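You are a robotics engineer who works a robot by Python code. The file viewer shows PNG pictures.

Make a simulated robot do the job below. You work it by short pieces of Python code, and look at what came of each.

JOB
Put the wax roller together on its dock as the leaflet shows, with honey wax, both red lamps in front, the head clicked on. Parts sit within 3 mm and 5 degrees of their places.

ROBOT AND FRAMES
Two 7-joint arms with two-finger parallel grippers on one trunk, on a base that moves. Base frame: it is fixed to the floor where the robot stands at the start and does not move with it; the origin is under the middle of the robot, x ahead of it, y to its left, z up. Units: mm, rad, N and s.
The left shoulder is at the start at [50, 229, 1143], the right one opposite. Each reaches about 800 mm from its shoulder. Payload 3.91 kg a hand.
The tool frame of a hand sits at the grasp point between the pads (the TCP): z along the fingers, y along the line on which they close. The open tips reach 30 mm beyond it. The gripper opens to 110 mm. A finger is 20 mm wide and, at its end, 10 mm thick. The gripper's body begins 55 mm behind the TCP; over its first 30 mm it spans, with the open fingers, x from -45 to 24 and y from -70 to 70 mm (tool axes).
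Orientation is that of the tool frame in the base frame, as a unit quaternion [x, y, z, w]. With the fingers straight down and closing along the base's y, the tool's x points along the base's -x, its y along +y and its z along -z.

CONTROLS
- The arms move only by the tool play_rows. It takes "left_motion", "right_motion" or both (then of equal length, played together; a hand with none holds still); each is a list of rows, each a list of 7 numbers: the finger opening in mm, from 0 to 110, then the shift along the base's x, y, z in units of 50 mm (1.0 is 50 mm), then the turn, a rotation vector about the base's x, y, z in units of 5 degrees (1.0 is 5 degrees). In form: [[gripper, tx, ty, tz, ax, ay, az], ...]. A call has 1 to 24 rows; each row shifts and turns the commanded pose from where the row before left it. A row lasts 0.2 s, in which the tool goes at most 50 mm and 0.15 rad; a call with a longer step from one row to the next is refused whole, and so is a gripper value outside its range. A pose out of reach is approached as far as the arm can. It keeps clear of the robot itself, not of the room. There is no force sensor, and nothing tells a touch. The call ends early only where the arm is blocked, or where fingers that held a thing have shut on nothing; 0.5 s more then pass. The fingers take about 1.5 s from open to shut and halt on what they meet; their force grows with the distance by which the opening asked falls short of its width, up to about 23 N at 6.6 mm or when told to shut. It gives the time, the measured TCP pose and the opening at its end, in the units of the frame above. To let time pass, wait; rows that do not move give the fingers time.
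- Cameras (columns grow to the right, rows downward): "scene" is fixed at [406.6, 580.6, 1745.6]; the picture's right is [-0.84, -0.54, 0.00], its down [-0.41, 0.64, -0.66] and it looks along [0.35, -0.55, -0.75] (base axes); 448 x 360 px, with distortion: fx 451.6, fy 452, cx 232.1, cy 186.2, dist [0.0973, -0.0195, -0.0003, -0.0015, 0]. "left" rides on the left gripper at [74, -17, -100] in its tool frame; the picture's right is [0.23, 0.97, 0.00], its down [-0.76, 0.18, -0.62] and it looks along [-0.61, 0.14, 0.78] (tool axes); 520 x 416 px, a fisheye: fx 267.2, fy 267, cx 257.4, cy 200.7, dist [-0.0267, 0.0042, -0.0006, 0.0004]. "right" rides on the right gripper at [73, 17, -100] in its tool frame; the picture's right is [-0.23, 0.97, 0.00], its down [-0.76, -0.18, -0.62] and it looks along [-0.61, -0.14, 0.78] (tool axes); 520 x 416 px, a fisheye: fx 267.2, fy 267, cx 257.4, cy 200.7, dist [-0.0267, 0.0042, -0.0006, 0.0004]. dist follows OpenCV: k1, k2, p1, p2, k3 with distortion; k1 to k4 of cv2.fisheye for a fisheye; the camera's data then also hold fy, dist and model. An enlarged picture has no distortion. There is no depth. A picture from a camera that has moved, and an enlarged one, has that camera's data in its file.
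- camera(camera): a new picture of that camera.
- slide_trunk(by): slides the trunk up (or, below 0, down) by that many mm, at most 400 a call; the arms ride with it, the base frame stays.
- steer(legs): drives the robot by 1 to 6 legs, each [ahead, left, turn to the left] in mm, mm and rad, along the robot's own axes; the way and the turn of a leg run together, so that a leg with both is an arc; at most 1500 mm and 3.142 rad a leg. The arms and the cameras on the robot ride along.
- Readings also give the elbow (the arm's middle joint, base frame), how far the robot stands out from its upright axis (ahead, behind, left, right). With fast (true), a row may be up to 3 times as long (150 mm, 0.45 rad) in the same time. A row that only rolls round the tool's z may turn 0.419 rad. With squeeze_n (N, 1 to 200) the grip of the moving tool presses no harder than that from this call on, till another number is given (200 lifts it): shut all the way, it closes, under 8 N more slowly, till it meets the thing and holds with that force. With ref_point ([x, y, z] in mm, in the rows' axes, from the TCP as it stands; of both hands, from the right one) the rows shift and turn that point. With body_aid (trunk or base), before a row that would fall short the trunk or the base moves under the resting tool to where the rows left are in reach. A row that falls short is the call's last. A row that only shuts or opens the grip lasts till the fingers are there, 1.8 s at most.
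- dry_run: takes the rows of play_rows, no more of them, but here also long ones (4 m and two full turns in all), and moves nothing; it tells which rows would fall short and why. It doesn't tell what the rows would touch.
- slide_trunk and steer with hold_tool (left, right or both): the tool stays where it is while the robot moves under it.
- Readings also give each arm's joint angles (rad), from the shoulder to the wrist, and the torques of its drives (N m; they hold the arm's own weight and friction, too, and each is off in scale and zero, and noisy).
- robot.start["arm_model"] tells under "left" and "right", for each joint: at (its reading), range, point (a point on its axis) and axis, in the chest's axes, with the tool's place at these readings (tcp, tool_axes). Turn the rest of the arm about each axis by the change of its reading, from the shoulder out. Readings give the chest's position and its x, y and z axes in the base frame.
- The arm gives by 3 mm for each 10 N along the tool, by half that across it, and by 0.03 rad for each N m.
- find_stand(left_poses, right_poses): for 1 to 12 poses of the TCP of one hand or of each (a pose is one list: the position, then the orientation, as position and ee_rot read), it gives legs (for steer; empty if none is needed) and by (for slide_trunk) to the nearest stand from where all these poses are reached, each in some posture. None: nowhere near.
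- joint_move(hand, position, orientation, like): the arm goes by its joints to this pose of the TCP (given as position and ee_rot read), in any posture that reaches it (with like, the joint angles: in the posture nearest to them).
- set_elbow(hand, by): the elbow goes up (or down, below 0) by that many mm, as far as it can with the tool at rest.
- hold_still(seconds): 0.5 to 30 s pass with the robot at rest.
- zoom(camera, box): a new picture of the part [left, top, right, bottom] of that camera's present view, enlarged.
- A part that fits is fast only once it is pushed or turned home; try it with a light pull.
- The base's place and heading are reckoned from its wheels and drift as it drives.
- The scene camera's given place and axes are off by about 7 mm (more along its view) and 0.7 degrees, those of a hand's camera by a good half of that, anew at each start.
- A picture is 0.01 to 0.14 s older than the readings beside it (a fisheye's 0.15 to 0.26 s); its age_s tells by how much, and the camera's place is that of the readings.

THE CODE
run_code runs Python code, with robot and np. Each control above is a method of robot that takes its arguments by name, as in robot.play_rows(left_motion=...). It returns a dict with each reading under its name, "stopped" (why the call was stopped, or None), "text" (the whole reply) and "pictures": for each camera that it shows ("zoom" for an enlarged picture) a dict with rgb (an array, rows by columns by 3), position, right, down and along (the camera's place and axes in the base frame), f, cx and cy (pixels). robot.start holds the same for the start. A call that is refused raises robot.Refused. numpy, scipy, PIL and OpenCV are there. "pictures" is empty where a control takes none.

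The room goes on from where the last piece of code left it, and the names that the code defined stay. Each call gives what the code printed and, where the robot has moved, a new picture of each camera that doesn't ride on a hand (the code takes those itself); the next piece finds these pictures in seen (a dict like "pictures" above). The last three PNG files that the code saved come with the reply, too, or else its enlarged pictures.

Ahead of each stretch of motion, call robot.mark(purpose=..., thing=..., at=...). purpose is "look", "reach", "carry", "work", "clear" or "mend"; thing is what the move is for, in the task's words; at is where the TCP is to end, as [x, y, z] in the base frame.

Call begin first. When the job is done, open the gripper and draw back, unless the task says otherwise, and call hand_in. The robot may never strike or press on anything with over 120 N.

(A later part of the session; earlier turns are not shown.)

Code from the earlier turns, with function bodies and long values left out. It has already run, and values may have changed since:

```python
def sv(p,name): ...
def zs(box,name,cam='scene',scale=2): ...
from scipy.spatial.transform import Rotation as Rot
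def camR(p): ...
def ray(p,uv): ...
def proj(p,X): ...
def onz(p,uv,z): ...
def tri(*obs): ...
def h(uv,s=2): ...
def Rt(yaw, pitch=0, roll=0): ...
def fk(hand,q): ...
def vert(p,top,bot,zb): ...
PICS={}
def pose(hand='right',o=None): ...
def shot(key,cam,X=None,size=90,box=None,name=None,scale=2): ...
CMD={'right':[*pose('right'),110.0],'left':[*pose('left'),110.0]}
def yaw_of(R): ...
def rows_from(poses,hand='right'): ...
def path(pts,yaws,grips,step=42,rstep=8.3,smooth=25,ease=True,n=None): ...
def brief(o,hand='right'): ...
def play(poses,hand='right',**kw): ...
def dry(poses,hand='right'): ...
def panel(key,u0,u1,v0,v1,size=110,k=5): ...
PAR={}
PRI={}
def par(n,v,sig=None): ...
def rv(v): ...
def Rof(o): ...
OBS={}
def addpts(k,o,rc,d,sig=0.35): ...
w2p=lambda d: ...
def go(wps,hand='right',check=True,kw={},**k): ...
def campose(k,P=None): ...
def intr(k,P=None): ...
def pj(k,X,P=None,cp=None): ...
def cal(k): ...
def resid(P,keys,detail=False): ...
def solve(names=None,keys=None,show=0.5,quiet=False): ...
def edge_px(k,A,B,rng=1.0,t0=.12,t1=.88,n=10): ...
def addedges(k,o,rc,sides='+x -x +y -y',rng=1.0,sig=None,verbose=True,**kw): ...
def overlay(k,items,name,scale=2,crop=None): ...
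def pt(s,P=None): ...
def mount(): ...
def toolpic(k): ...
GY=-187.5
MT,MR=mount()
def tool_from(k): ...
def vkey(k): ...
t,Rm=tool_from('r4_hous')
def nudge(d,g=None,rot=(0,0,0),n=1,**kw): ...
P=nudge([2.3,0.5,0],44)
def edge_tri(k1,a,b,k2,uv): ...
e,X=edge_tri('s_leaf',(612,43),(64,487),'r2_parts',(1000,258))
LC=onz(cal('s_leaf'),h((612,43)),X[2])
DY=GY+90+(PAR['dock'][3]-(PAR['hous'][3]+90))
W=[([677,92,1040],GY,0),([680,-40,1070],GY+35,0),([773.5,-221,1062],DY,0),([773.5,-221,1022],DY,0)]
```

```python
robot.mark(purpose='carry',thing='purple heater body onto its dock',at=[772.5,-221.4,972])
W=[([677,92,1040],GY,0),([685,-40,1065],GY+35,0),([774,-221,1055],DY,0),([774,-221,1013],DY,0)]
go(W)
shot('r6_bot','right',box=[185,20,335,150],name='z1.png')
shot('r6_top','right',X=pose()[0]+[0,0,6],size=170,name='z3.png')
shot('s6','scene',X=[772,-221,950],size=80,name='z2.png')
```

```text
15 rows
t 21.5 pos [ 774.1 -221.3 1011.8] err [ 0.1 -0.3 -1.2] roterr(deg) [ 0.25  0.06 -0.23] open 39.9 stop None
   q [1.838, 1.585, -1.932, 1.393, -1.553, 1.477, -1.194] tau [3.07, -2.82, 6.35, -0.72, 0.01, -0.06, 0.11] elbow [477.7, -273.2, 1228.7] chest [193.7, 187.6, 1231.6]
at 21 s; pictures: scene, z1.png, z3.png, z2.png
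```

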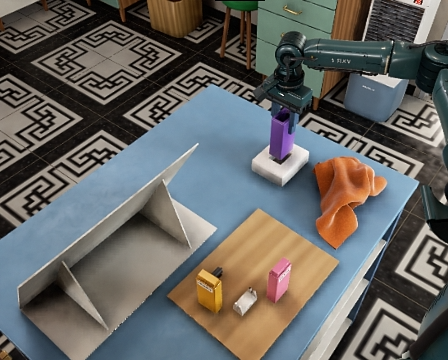

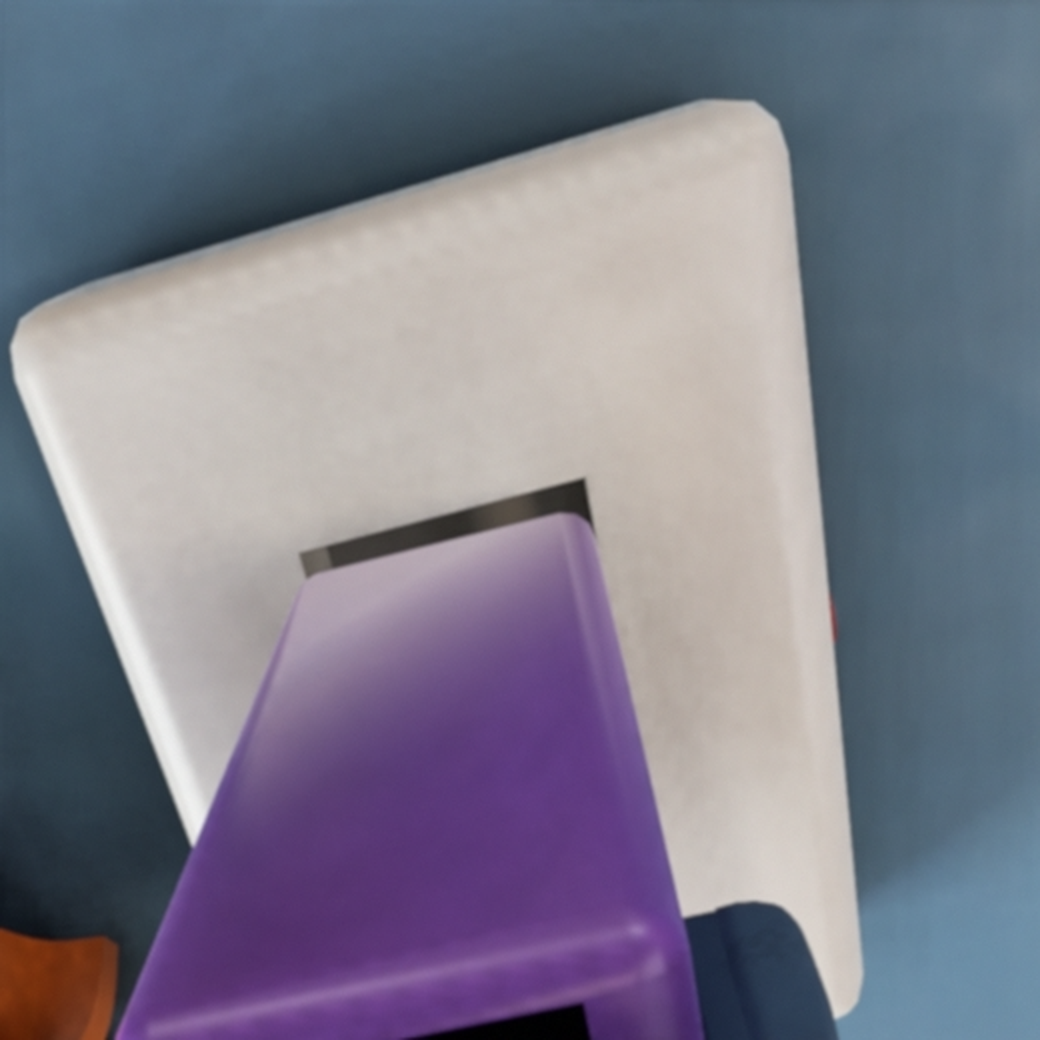

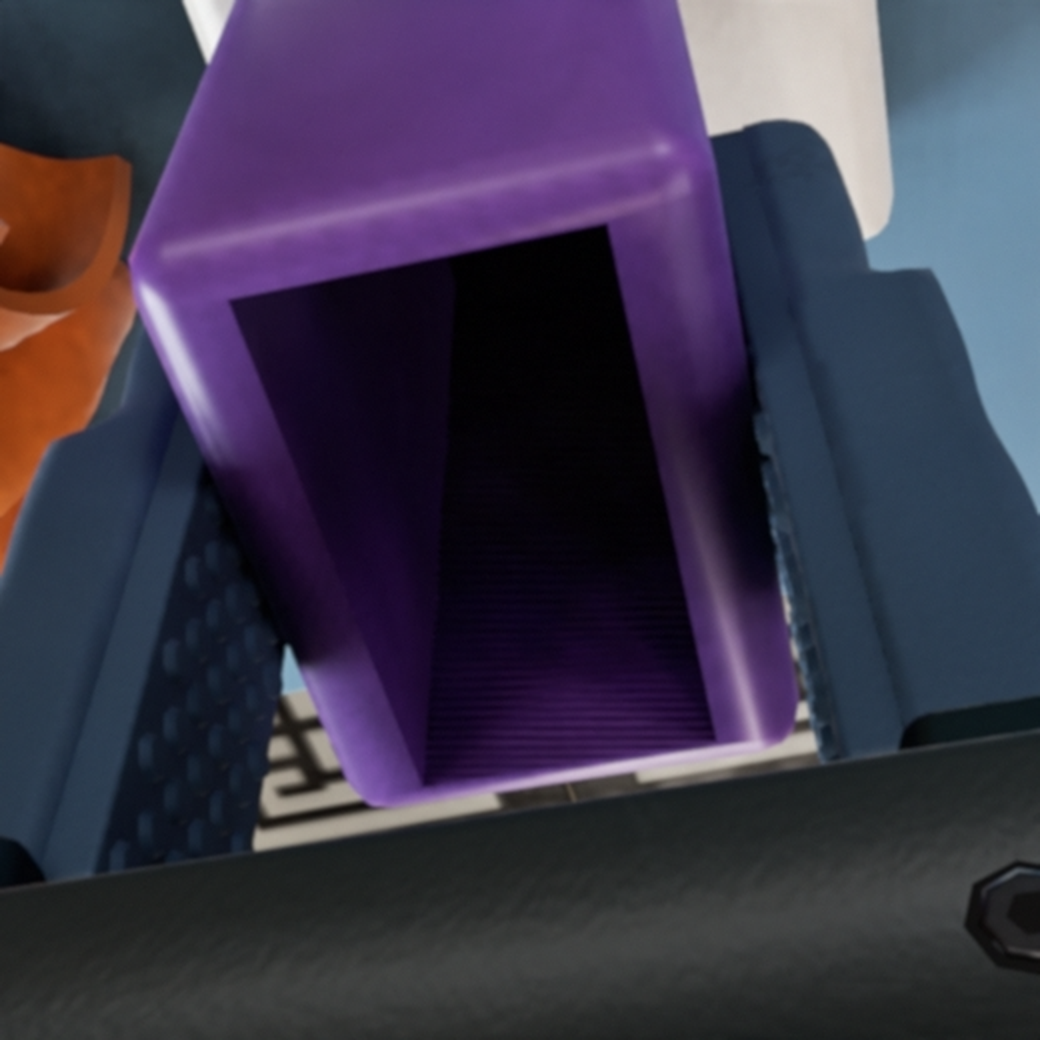

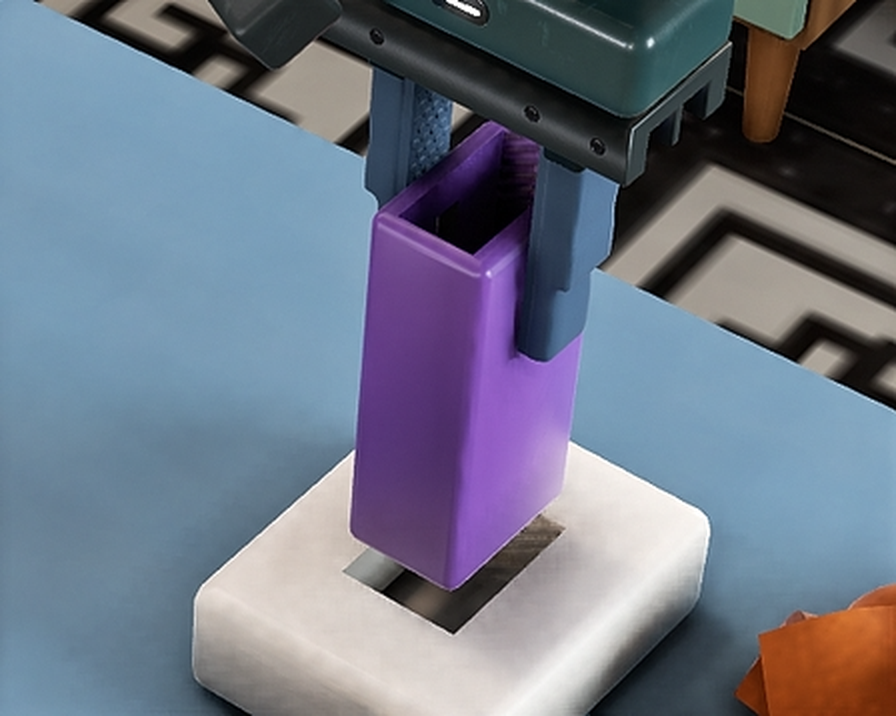

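```python
def pt(s,P=None):
    P=P or PAR; o=P[s[0]]; d=P[s[1]]
    if s[1]=='fing': return o[:3]+np.array([s[2]*d[0]/2,s[3]/2+np.sign(s[3])*d[1],0])
    if len(s)==5: return o[:3]+Rof(o)@np.array([s[2]*(d[0]/2-d[4]),s[3]*(d[1]/2-d[4]),d[2]-d[4] if s[4]>0 else d[3]+d[4]])
    return o[:3]+Rof(o)@np.array([s[2]*d[0]/2,s[3]*d[1]/2,d[2]])
def resid(P,keys,detail=False):
    out=[];cps={};pts={}
    def g(s):
        if s not in pts: pts[s]=pt(s,P)
        return pts[s]
    for key in keys:
        typ,m,sig=OBS[key][:3]; k=key[0]
        if k not in cps: cps[k]=campose(k,P)
        if typ=='p':
            uv,z=pj(k,g(key[1]),P,cps[k]); r=(uv[0]-m)*z[0]/PICS[k]['f']
        else:
            t,R=cps[k]; f,cx,cy=intr(k,P); D=np.column_stack([(m-[cx,cy])/f,[1,1]])@R.T
            A=g(key[1]); e=g(key[2])-A; n=D@np.array([[0,-e[2],e[1]],[e[2],0,-e[0]],[-e[1],e[0],0]])
            r=n@(A-t)/np.sqrt((n*n).sum(1))
            if typ=='c': r=r-OBS[key][3]*P[key[1][1]][-1]
        out.append(r if detail else r/sig)
    return out
def sil(k,o,bx):
    """silhouette edges of a rounded box: name -> (a,b,outward normal)"""
    t,_=campose(k); R=Rof(PAR[o]); res={}
    for ax in range(3):
        oth=[i for i in range(3) if i!=ax]
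        for s1 in (-1,1):
            for s2 in (-1,1):
                c=[0,0,0]; c[oth[0]]=s1; c[oth[1]]=s2; c[ax]=-1; a=(o,bx)+tuple(c); c[ax]=1; b=(o,bx)+tuple(c)
                A,B=pt(a),pt(b); e=(B-A)/np.linalg.norm(B-A); v=t-A; v=v-e*(v@e); L=np.linalg.norm(v); v/=L; r=PAR[bx][4]
                for sg in (-1,1):
                    n=sg*np.cross(e,v)*np.sqrt(1-(r/L)**2)+v*r/L; nl=R.T@n
                    if nl[oth[0]]*s1>0 and nl[oth[1]]*s2>0:
                        res[('+' if s1>0 else '-')+'xyz'[oth[0]]+('+' if s2>0 else '-')+'xyz'[oth[1]]]=(a,b,n)
    return res
def addsil(k,o,bx,which,rng=1.2,verbose=True):
    S=sil(k,o,bx); out=[]; r=PAR[bx][4]; t,_=campose(k)
    for w in which.split():
        nm,*tt=w.split(':'); t0,t1=(float(tt[0]),float(tt[1])) if tt else (.08,.92)
        if nm not in S: out.append(nm+':not a silhouette of '+' '.join(S)); continue
        a,b,n=S[nm]; A,B=pt(a),pt(b); e=edge_px(k,A+r*n,B+r*n,rng,t0,t1)
        if e is None or e[1]*e[3]>0.6: OBS.pop((k,a,b),None); out.append(nm+':none'); continue
        sg=np.sign(np.cross(A+n-t,B-A)@(A-t))
        OBS[(k,a,b)]=('c',e[0],0.08+0.4/e[3]+e[1],sg); out.append('%s:%s'%(nm,e[2]))
    if verbose: print(k,bx,' '.join(out))
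def silX(k,o,bx): return [[pt(a)+PAR[bx][4]*n,pt(b)+PAR[bx][4]*n] for a,b,n in sil(k,o,bx).values()]
par('hbox',[39.5,56.5,0,-125.5,3],[3,3,.001,5,1])
par('hous6',[773.5,-221.3,1023.5,-7.7,0,0],[50,50,50,20,2,2])
addpts('r6_top','hous6','bore',{(-1,1):(229,300),(1,1):(607,223),(1,-1):(715,741),(-1,-1):(423,786)},.2)
addpts('r6_bot','dock','pocket',{(-1,1):(298,553),(1,1):(586,477)},.2)
addpts('r5_hous','hous','bore',{(-1,1):(217,283),(1,1):(595,206),(1,-1):(704,723),(-1,-1):(411,769)},.3)
solve(quiet=['dock','hous6'],show=2)
addedges('r6_top','hous6','bore',rng=.5)
addsil('s_hous','hous','hbox','-x+y +x-y +x+z +y+z -x-z',rng=2)
addsil('r3_hous','hous','hbox','-x+y +x+y +x+z -x+z +y-z -y+z',rng=2)
addsil('r2_hous','hous','hbox','+x+y:.4:.95 +x+z -y+z -x-y:.3:.95',rng=2)
addsil('r1_hous','hous','hbox','+x-y -x+y +x+z +y+z -y-z -x-z',rng=2)
solve(quiet=['dock','hous6','hbox'],show=1.5)
overlay('r6_bot',[('dock','pocket')]+silX('r6_bot','hous6','hbox'),'z1.png')
overlay('s6',[('dock','pocket')]+silX('s6','hous6','hbox'),'z2.png')
overlay('r1_hous',silX('r1_hous','hous','hbox'),'z3.png')
```

```text
chi2 36.5 n 214 it 3
  dock [ 773.83 -221.29  884.51   -7.39] +- [0.71 0.78 1.49 0.22]
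  hous6 [ 774.32 -221.64 1022.73   -7.96    0.46    0.35] +- [0.64 0.8  1.34 0.3  0.64 0.72]
r6_top bore +x:[ 0.   -0.06] -x:[0.07 0.08] +y:[-0.07 -0.04] -y:[0.09 0.42]
s_hous hbox -x+y:[-0.21 -0.39] +x-y:[0.94 0.42] +x+z:[-0.38 -0.41] +y+z:none -x-z:[-0.21 -0.24]
r3_hous hbox -x+y:[0.59 0.51] +x+y:[-0.51 -0.7 ] +x+z:[0.2 0.6] -x+z:none +y-z:[-1.3  -1.16] -y+z:[0.38 0.44]
r2_hous hbox +x+y:[-0.12 -0.3 ] +x+z:[-0.33 -0.  ] -y+z:[-1.04 -1.19] -x-y:[0.91 0.76]
r1_hous hbox +x-y:[0.72 0.68] -x+y:[ 0.31 -0.18] +x+z:[-0.09 -0.04] +y+z:[-0.25 -0.27] -y-z:[0.77 0.79] -x-z:[-0.13 -0.08]
chi2 66.2 n 260 it 3
  dock [ 773.84 -221.19  885.19   -7.41] +- [0.7  0.75 1.35 0.22]
  hbox [  40.69   58.64   -0.   -125.7     5.19] +- [0.21 0.33 0.   0.58 0.41]
  hous6 [ 774.3  -221.21 1023.53   -7.89    0.1    -0.35] +- [0.61 0.72 1.23 0.32 0.56 0.92]
at 21 s; pictures: z1.png, z2.png, z3.png
```

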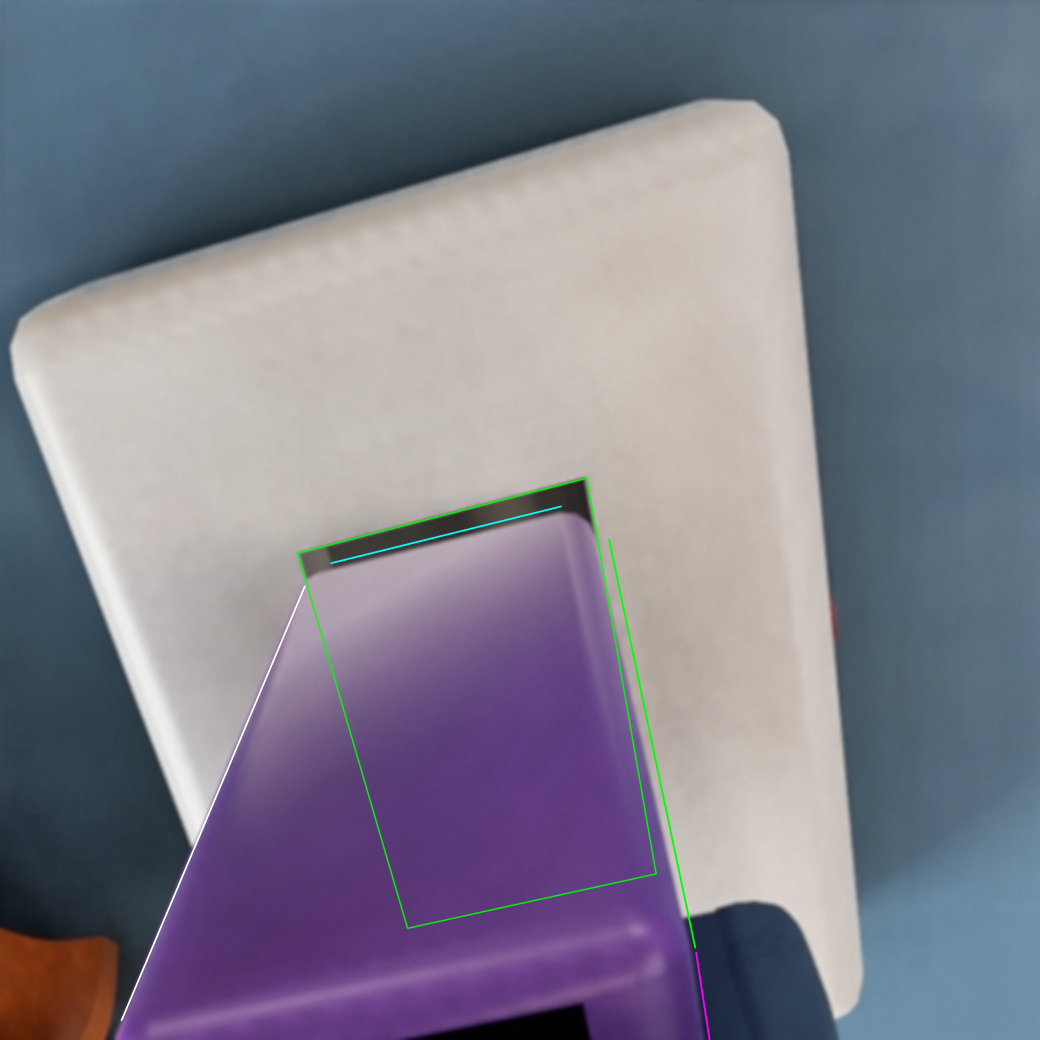

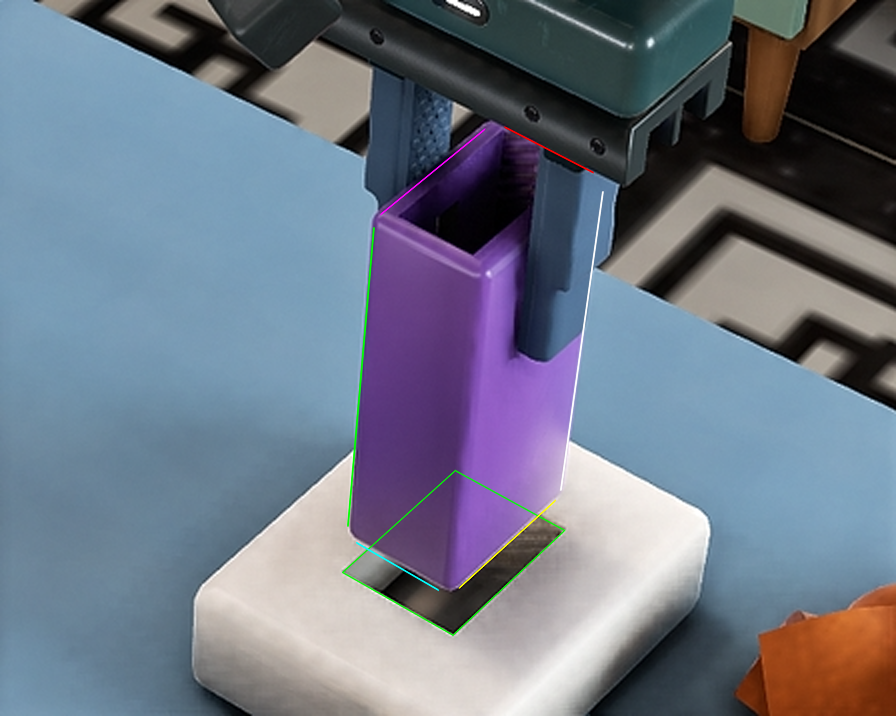

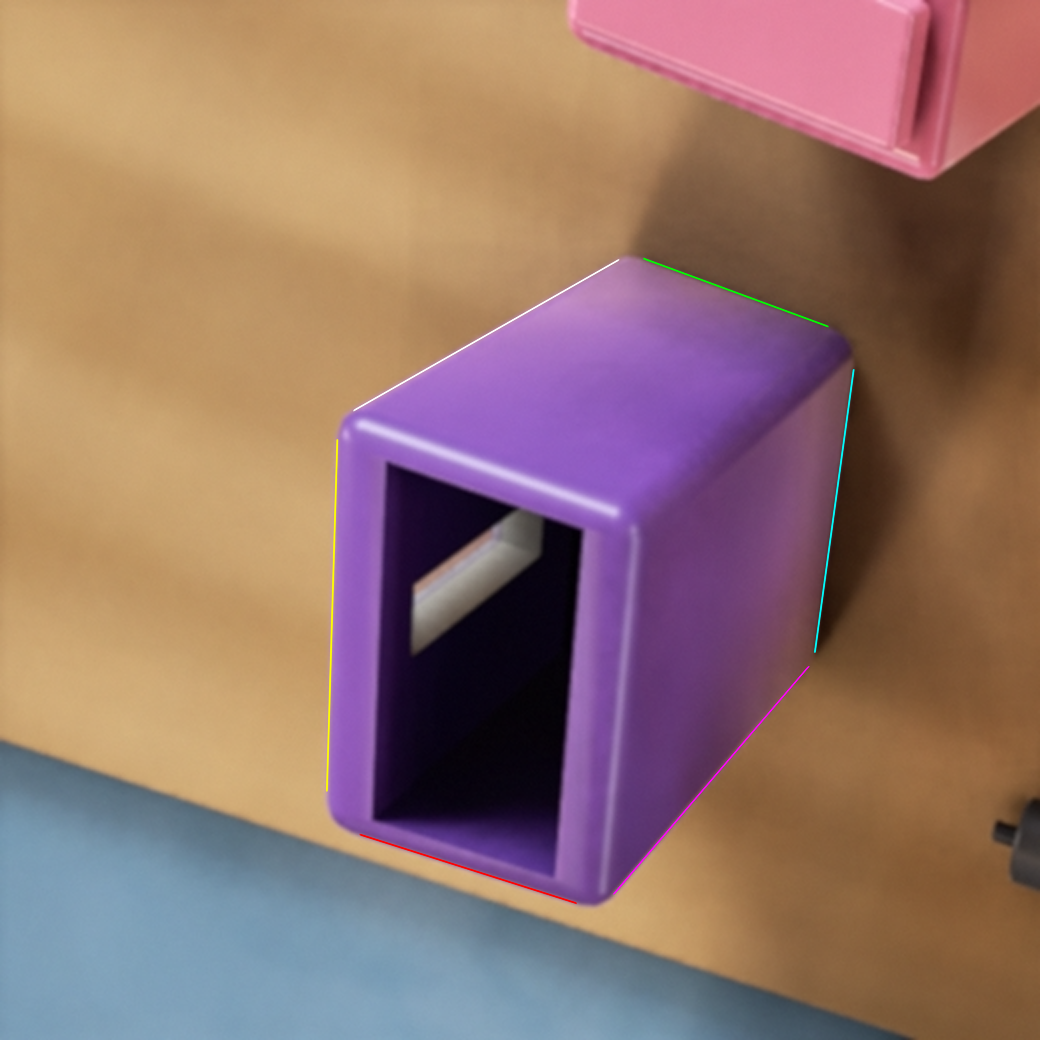

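```python
addsil('r6_bot','hous6','hbox','-x+y +x+y:.1:.85 +y-z',rng=2)
addsil('r6_top','hous6','hbox','-x+y:.6:.97 +x+y:.6:.9 -x+z:.05:.5 +x+z:.02:.25 -y+z',rng=1)
addsil('s6','hous6','hbox','+x+y -x-y:.05:.5 +y-z -x-z +x+z:.4:.95',rng=1.5)
addedges('s6','dock','pocket','-x +y'); addedges('s6','hous6','bore','+x +y'); addedges('r6_bot','dock','pocket','+y')
addpts('r6_bot','dock','pocket',{(-1,1):(298,553),(1,1):(586,477)},.2)
for k in ('r1_dock','r2_dock','r3_dock'): OBS.pop((k,('dock','pocket',-1,-1),('dock','pocket',1,-1)),None)
addpts('r2_dock','dock','pocket',{(1,-1):(693,511),(-1,-1):(578,706)},.4); addpts('r1_dock','dock','pocket',{(-1,-1):(414,503),(1,-1):(459,636)},.5); addpts('s_dock','dock','pocket',{(-1,-1):(583,287),(1,-1):(458,218)},.4)
solve(quiet=['dock','hous6','hbox','pocket','bore','cam_right','cam_scene'],show=.6)
def rel(a,b,z=0):
    """point z below the origin of a, in the axes of b"""
    return Rof(PAR[b]).T@(PAR[a][:3]+Rof(PAR[a])@[0,0,z]-PAR[b][:3])
print('top',rel('hous6','dock'),'bottom',rel('hous6','dock',PAR['hbox'][3]),'yaw',PAR['hous6'][3]-PAR['dock'][3])
overlay('r6_bot',[('dock','pocket')]+silX('r6_bot','hous6','hbox'),'z1.png',4,crop=[500,800,1400,1500])
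overlay('s6',[('dock','pocket')]+silX('s6','hous6','hbox'),'z2.png',6,crop=[900,1200,1850,2000])
```

```text
r6_bot hbox -x+y:[0.12 0.12] +x+y:[1.25 0.73] +y-z:[0.72 0.68]
r6_top hbox -x+y:[0.24 0.06] +x+y:[0.86 0.69] -x+z:none +x+z:none -y+z:[0.31 0.23]
s6 hbox +x+y:[ 0.42 -0.4 ] -x-y:[0.31 0.49] +y-z:[0.78 1.15] -x-z:[0.12 0.09] +x+z:[1.15 1.3 ]
s6 pocket -x:[ 0.07 -0.06] +y:[-0.12 -0.17]
s6 bore +x:none +y:[-0.42 -0.59]
r6_bot pocket +y:[ 0.01 -0.09]
chi2 79.4 n 284 it 4
  bore [25.18 49.23  0.  ] +- [0.09 0.15 0.  ]
  cam_right [ 1.44  0.07  3.83 -0.49  0.32 -0.18  0.01 -0.1  -0.04] +- [0.28 0.44 0.93 0.09 0.09 0.09 0.13 0.24 0.28]
  cam_scene [-3.76 -4.5  -5.89  0.2  -0.26  0.21  0.03 -0.02  0.02] +- [1.66 1.59 2.53 0.09 0.1  0.09 0.15 0.3  0.3 ]
  dock [ 773.31 -222.36  883.72   -7.52] +- [0.64 0.64 1.17 0.18]
  hbox [  40.32   58.33   -0.   -125.75    4.55] +- [0.17 0.29 0.   0.49 0.33]
  hous6 [ 774.21 -221.63 1023.54   -7.76   -0.15    0.24] +- [0.58 0.59 1.09 0.24 0.14 0.15]
  pocket [41.04 58.32  0.  ] +- [0.16 0.26 0.  ]
   res ('s_dock', ('dock', 'pocket', 1, 1)) [-0.74  0.01]
   res ('r1_dock', ('dock', 'pocket', -1, -1)) [-0.62 -0.13]
   res ('r1_dock', ('dock', 'pocket', 1, 1)) [0.39 1.04]
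   res ('s_honey', ('honey', 'neck', -1, 1)) [-0.68  0.13]
   res ('r2_parts', ('honey', 'neck', 1, 1)) [ 0.34 -0.89]
   res ('r2_parts', ('honey', 'neck', 1, -1)) [ 0.61 -0.28]
   res ('r3_small', ('honey', 'neck', 1, 1)) [-0.36 -0.64]
   res ('r3_dock', ('dock', 'pocket', 1, 1)) [ 0.61 -0.4 ]
   res ('r3_hous', ('hous', 'bore', -1, 1), ('hous', 'bore', -1, -1)) [0.02 0.61]
   res ('r2_hous', ('hous', 'hbox', -1, -1, 1), ('hous', 'hbox', 1, -1, 1)) [0.78 1.01]
top [  0.8    0.85 139.82] bottom [ 0.31  0.45 14.07] yaw -0.2336206545480275
at 21 s; pictures: z1.png, z2.png
```

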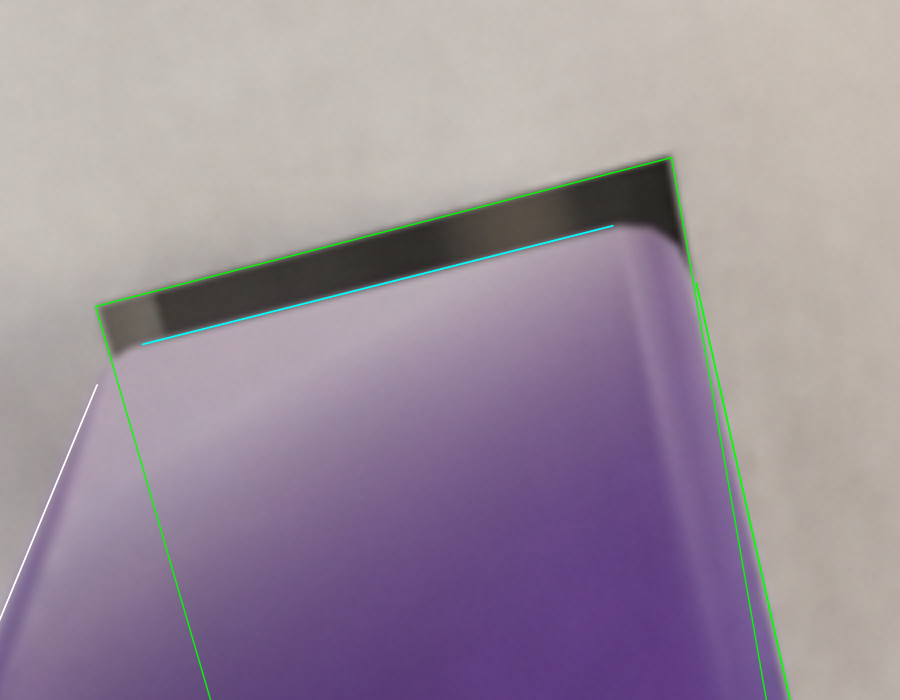

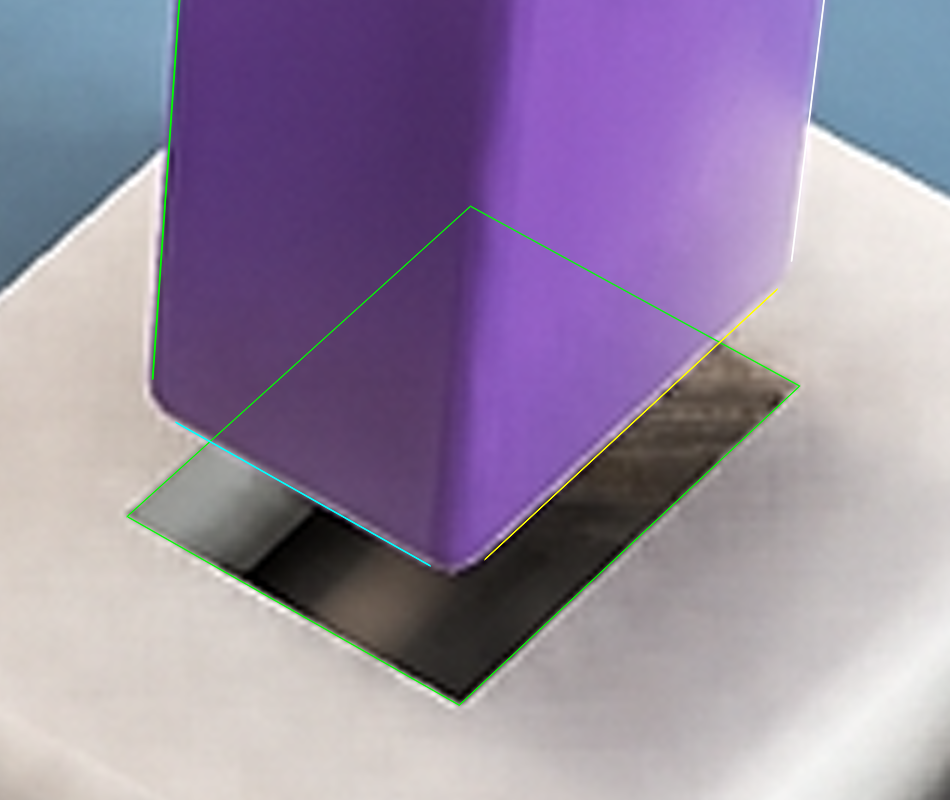

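```python
def depth(k,s,uv):
    C=pt(s); o,d=ray(cal(k),h(uv)); t=((C-o)[:2]@d[:2])/(d[:2]@d[:2]); return C-(o+d*t)
print('pocket depth',depth('r2_dock',('dock','pocket',-1,-1),(497,664)),depth('s_dock',('dock','pocket',1,-1),(454,288)),depth('r1_dock',('dock','pocket',1,-1),(527,611)))
play(nudge([-0.5,-0.5,-10],rot=(0.1,-0.15,0.2))+[(CMD['right'][0]+[-0.5,-0.5,-z],Rot.from_rotvec([0.1,-0.15,0.2],degrees=True)*CMD['right'][1],0) for z in (14,18,22)])
shot('r7_bot','right',box=[185,20,335,150],name='z1.png')
shot('r7_top','right',X=pose()[0]+[0,0,6],size=170)
shot('s7','scene',X=[772,-221,935],size=80,name='z2.png')
par('hous7',PAR['hous6']+[-.5,-.5,-22,.2,0,0],[50,50,50,20,2,2])
def fit_hous(n,top,bot,sc):
    for it,rg in enumerate((2.5,.8)):
        addedges(top,n,'bore',rng=rg,verbose=False); addsil(bot,n,'hbox','-x+y:.3:.9 +x+y:.3:.85',rng=rg,verbose=False)
        addsil(sc,n,'hbox','+x+y:.3:.9 -x-y:.25:.55 +x+z:.4:.95',rng=rg,verbose=False); addedges(sc,n,'bore','+y',rng=rg,verbose=False)
        keys=[k for k in OBS if k[1][0]==n]; solve([n,PICS[top]['vk']],keys,quiet=(it==0),show=1)
    print('top',rel(n,'dock'),'bottom',rel(n,'dock',PAR['hbox'][3])); t,Rm=tool_from(top); print('in tool',Rm.T@(PAR[n][:3]-t))
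t,Rm=tool_from('r6_top'); print('in tool before',Rm.T@(PAR['hous6'][:3]-t))
fit_hous('hous7','r7_top','r7_bot','s7')
```

```text
pocket depth [-0.28  0.17 24.12] [ 0.93  0.42 26.21] [-0.08 -0.04 25.12]
t 22.9 pos [ 772.4 -223.5  990.7] err [-1.1 -2.  -0.3] roterr(deg) [ 0.13 -0.11  0.14] open 39.9 stop None
   q [1.794, 1.583, -1.958, 1.393, -1.543, 1.403, -1.204] tau [3.18, -1.96, 6.65, -0.03, 0.14, -0.19, 0.1] elbow [481.6, -272.5, 1228.2] chest [193.8, 187.5, 1231.6]
in tool before [  1.01   0.18 -11.86]
chi2 3.4 n 18 it 1
chi2 4.8 n 20 it 1
  hous7 [ 773.31 -222.54 1002.88   -7.37   -0.49    0.04] +- [0.28 0.47 0.45 0.24 0.21 0.16]
  v_right_772_-224_991_-97 [-0.22 -0.21  0.17 -0.02  0.03 -0.03] +- [0.35 0.46 0.45 0.12 0.12 0.13]
top [  0.03  -0.18 119.17] bottom [ 0.08 -1.26 -6.58]
in tool [  0.91   0.23 -11.83]
at 23 s; pictures: scene, z1.png, z2.png
```

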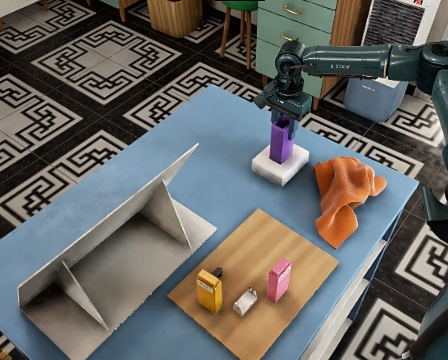

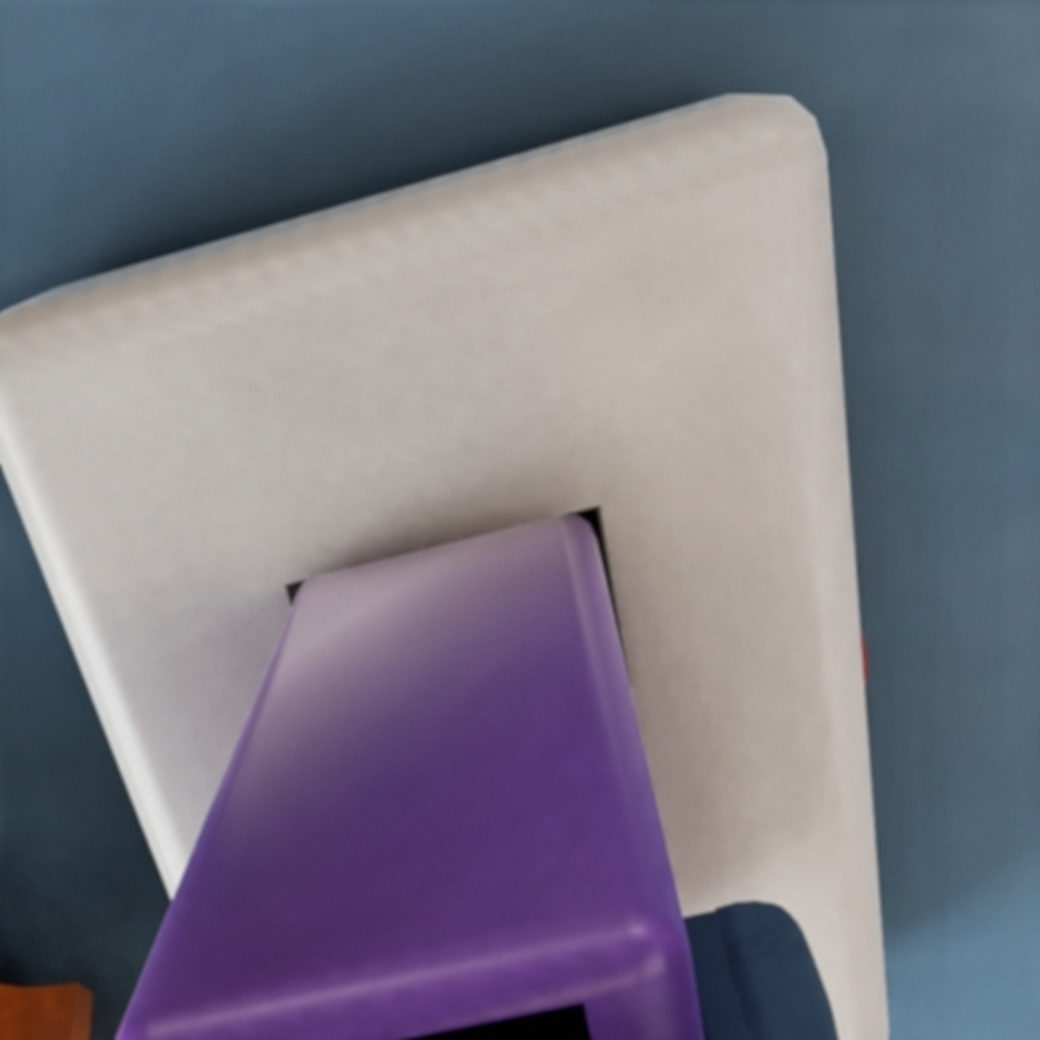

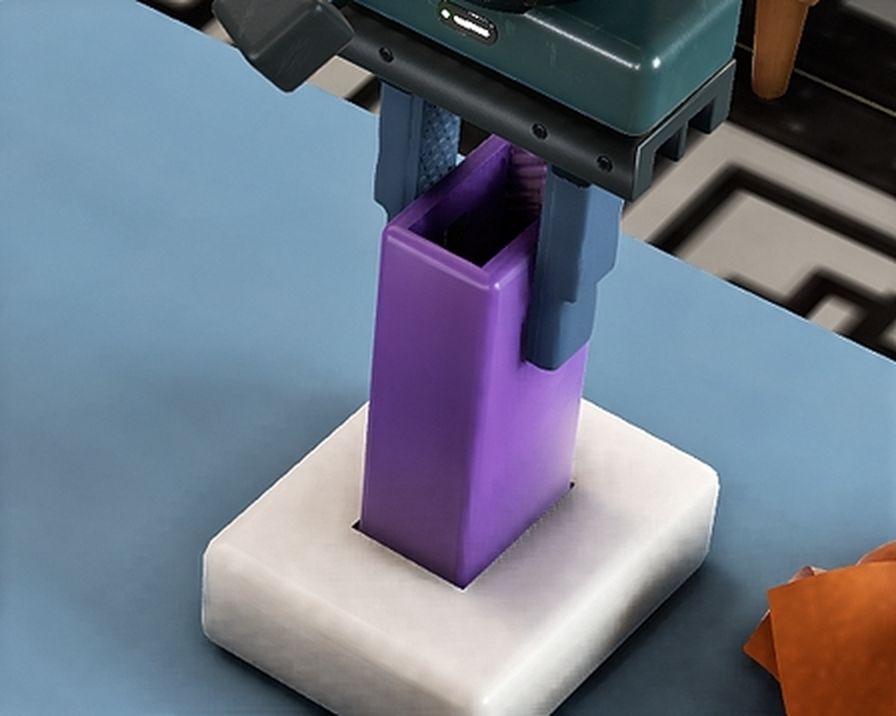

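```python
def steps(ds,g=None):
    p,R,g0=CMD['right']; return [(p+np.array(d,float),R,g0 if g is None else g) for d in ds]
play(steps([[0,.3,-8],[0,.4,-14],[0,.4,-18],[0,.4,-21]]))
shot('r8_bot','right',box=[185,20,335,150],name='z1.png')
shot('r8_top','right',X=pose()[0]+[0,0,6],size=170)
shot('s8','scene',X=[772,-221,925],size=80,name='z2.png')
par('hous8',PAR['hous7']+[0,0,-19,0,0,0],[50,50,50,20,2,2])
fit_hous('hous8','r8_top','r8_bot','s8')
```

```text
t 23.9 pos [ 772.5 -223.3  970.3] err [-1.  -2.2  0.3] roterr(deg) [-0.12 -0.17  0.22] open 39.9 stop None
   q [1.749, 1.569, -1.983, 1.382, -1.527, 1.337, -1.204] tau [2.77, -2.13, 5.78, 0.48, 0.78, -0.35, 0.2] elbow [484.0, -272.3, 1228.7] chest [193.4, 187.5, 1231.7]
chi2 15.4 n 20 it 2
chi2 16.6 n 20 it 2
  hous8 [ 773.21 -222.43  982.64   -7.06   -1.12   -0.09] +- [0.28 0.47 0.46 0.25 0.21 0.17]
  v_right_772_-223_970_-97 [ 0.19  0.68 -0.64  0.14 -0.13 -0.  ] +- [0.35 0.46 0.45 0.12 0.12 0.13]
top [-0.09 -0.08 98.93] bottom [  0.43  -2.5  -26.8 ]
in tool [  1.34   0.42 -13.01]
at 24 s; pictures: scene, z1.png, z2.png
```

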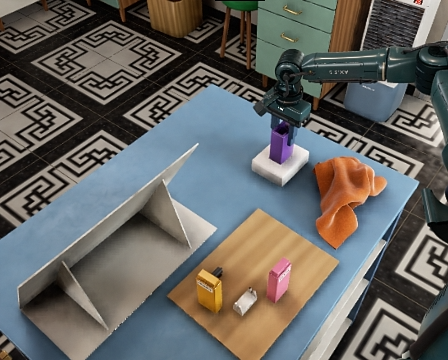

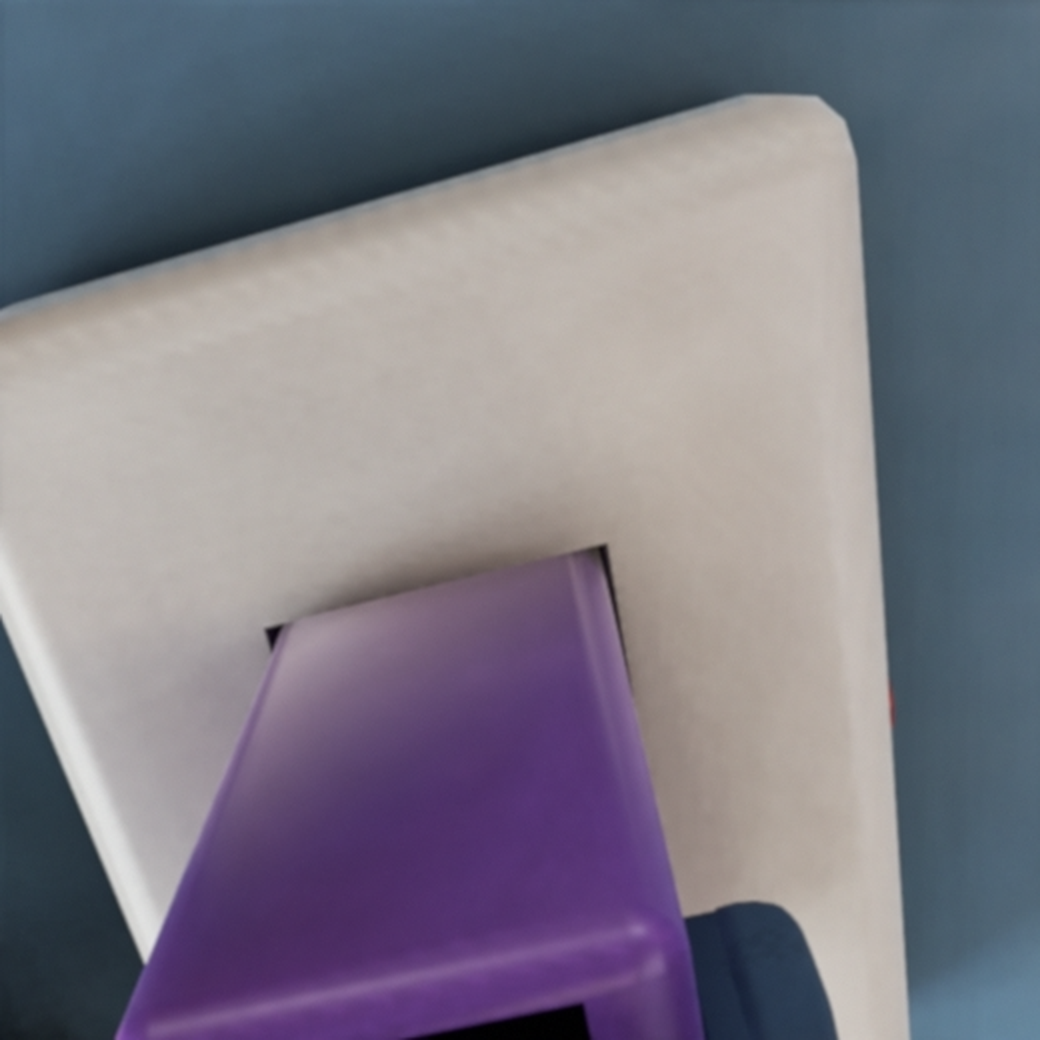

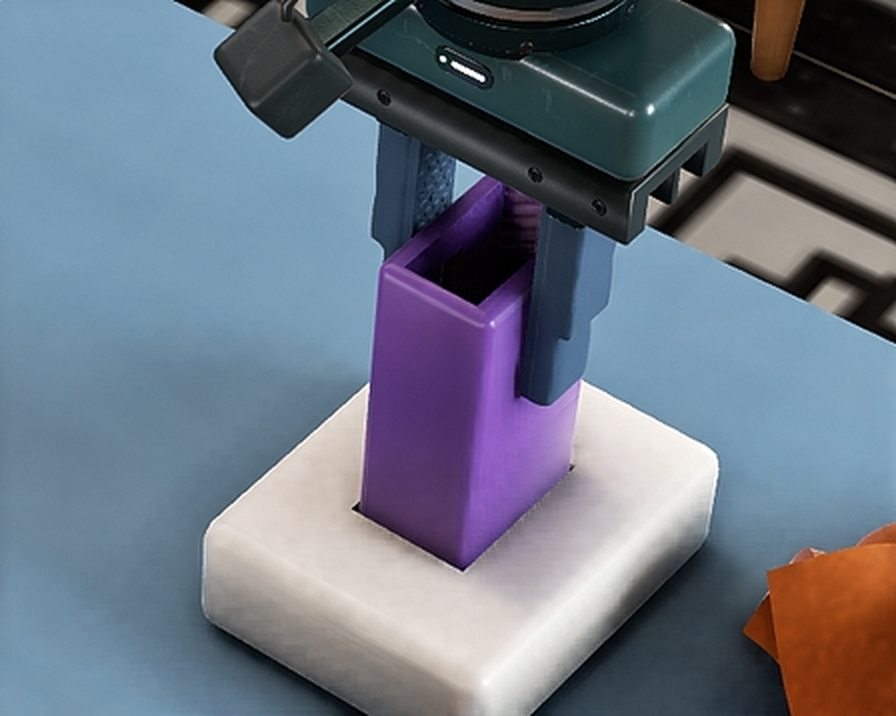

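```python
robot.mark(purpose='clear',thing='purple heater body on its dock',at=[773,-222,1035])
play(steps([[0,0,0.5]],50)+steps([[0,0,1]],54)+steps([[0,0,12],[0,0,40],[0,0,65]],54))
shot('r9','right',X=[773,-222,965],size=150,name='z1.png')
shot('s9','scene',X=[772,-221,935],size=80,name='z2.png')
```

```text
t 25.8 pos [ 772.1 -221.4 1034.8] err [-1.4 -0.3 -0.2] roterr(deg) [ 0.05 -0.02  0.14] open 53.8 stop None
   q [1.824, 1.595, -1.843, 1.408, -1.571, 1.548, -1.199] tau [2.75, -2.03, 5.97, -0.36, -0.13, -0.08, 0.14] elbow [475.9, -276.3, 1230.6] chest [193.7, 187.6, 1231.6]
at 26 s; pictures: scene, z1.png, z2.png
```

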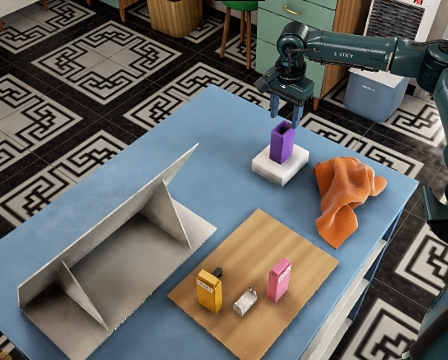

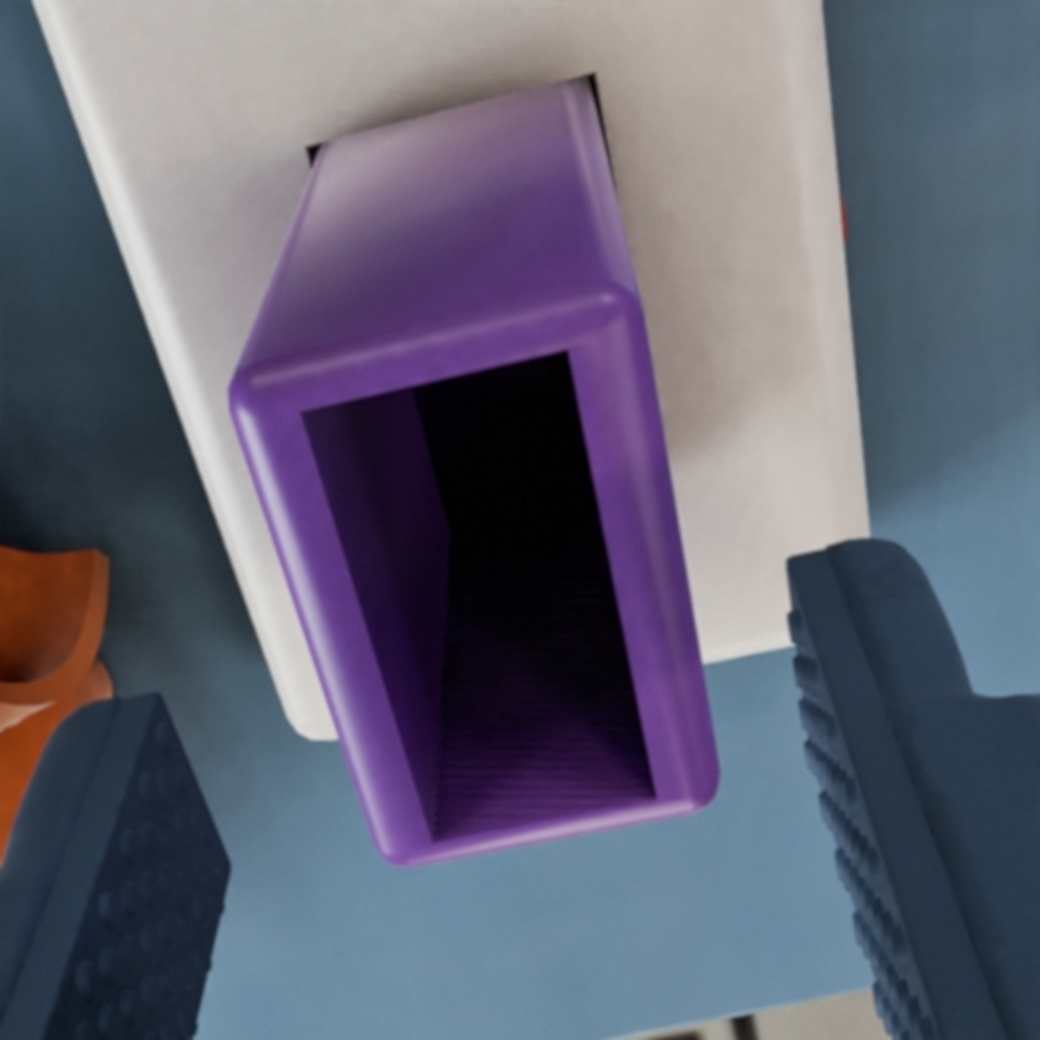

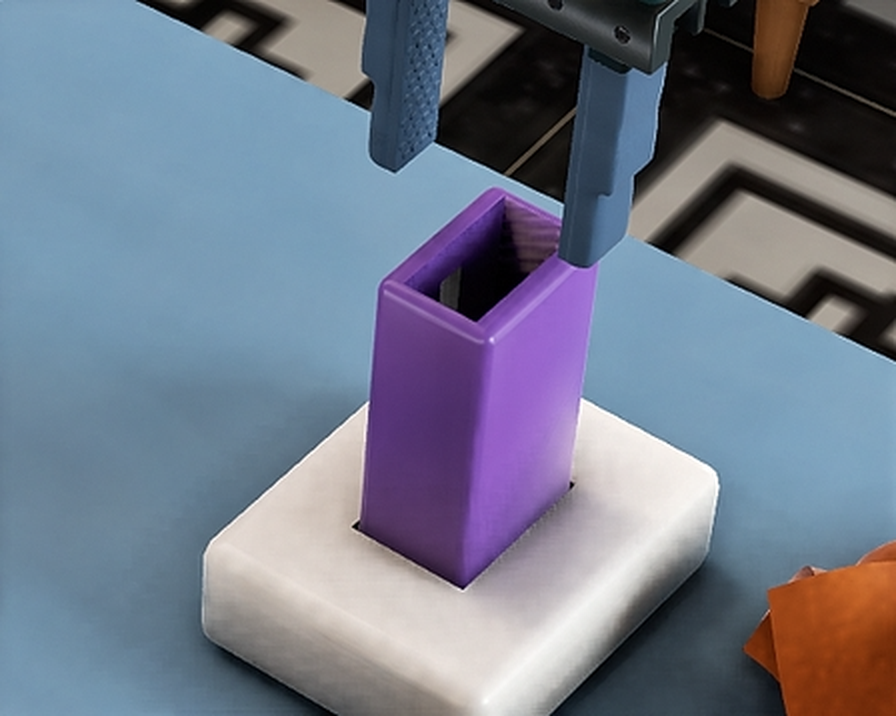

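```python
for key in [q for q in OBS if q[1][0] in ('hous7','hous8')]: OBS.pop(key)
par('H',[773.2,-222.4,983,-7.4],[50,50,50,20])
addpts('r9','H','bore',{(-1,1):(301,414),(1,1):(568,349),(1,-1):(657,797),(-1,-1):(433,842)},.2)
addpts('r9','dock','pocket',{(-1,1):(305,147),(1,1):(595,73)},.25)
addpts(toolpic('r9'),'tip','fing',{(1,-53.8):(160,691),(-1,-53.8):(232,864),(1,53.8):(786,559)},.25)
solve(quiet=True,show=1.2)
addedges('r9','H','bore',rng=.5); addedges('s9','H','bore','+x +y -x',t1=.7)
addsil('r9','H','hbox','-x+y:.3:.9 +x+y:.5:.9 -x+z +x+z -y+z',rng=1); addsil('s9','H','hbox','+x+y:.3:.9 -x-y:.25:.9 +x+z',rng=1.2)
solve(quiet=['dock','H','honey','cam_right','hbox'],show=1.2)
CY=PAR['honey'][3]-90; hx,hy,hz=PAR['honey'][:3]
W=[([690,-30,1050],-135,46),([hx+1,hy,1040],CY,42),([hx+1.5,hy+.5,hz+42],CY,42)]
go(W,check='only')
robot.mark(purpose='reach',thing='honey wax cartridge',at=[float(hx),float(hy),float(hz+4)])
go(W)
shot('r10','right',X=[hx,hy,hz-25],size=130)
shot('r10_small','right',X=[680,175,860],size=130,name='z2.png')
overlay('r10',[('honey','neck')],'z1.png')
```

```text
chi2 85.6 n 302 it 4
r9 bore +x:[-0.17 -0.13] -x:[0.08 0.15] +y:[-0.11 -0.  ] -y:[0.   0.46]
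s9 bore +x:[0.61 0.7 ] +y:none -x:[-0.87 -0.73]
r9 hbox -x+y:[-0.48 -0.16] +x+y:[0.14 0.1 ] -x+z:[-0.01  0.07] +x+z:[-0.29 -0.19] -y+z:none
s9 hbox +x+y:[0.23 0.23] -x-y:[-0.11  0.89] +x+z:[0.66 0.82]
chi2 93.4 n 328 it 4
  H [ 772.58 -222.48  981.22   -7.42] +- [0.48 0.52 0.98 0.21]
  cam_right [ 1.47  0.11  4.58 -0.46  0.27 -0.16 -0.   -0.1  -0.04] +- [0.25 0.41 0.82 0.09 0.09 0.08 0.13 0.24 0.28]
  dock [ 772.65 -222.41  882.69   -7.54] +- [0.5  0.54 1.05 0.17]
  hbox [  40.18   58.27   -0.   -125.82    4.47] +- [0.15 0.27 0.   0.48 0.3 ]
  honey [699.55 225.48 961.48 -92.12] +- [0.43 0.43 0.89 0.27]
13 rows
every row is in reach
13 rows
t 28.9 pos [ 698.2  226.7 1003.5] err [-2.85  0.72  0.02] roterr(deg) [-0.   -0.11  0.29] open 42.1 stop None
   q [1.696, 0.695, -1.864, 1.717, -1.508, 1.347, 1.468] tau [8.7, 1.56, 5.86, -0.87, -0.29, -0.11, 0.17] elbow [636.7, -63.6, 1259.9] chest [193.7, 187.5, 1231.4]
at 29 s; pictures: scene, z2.png, z1.png
```

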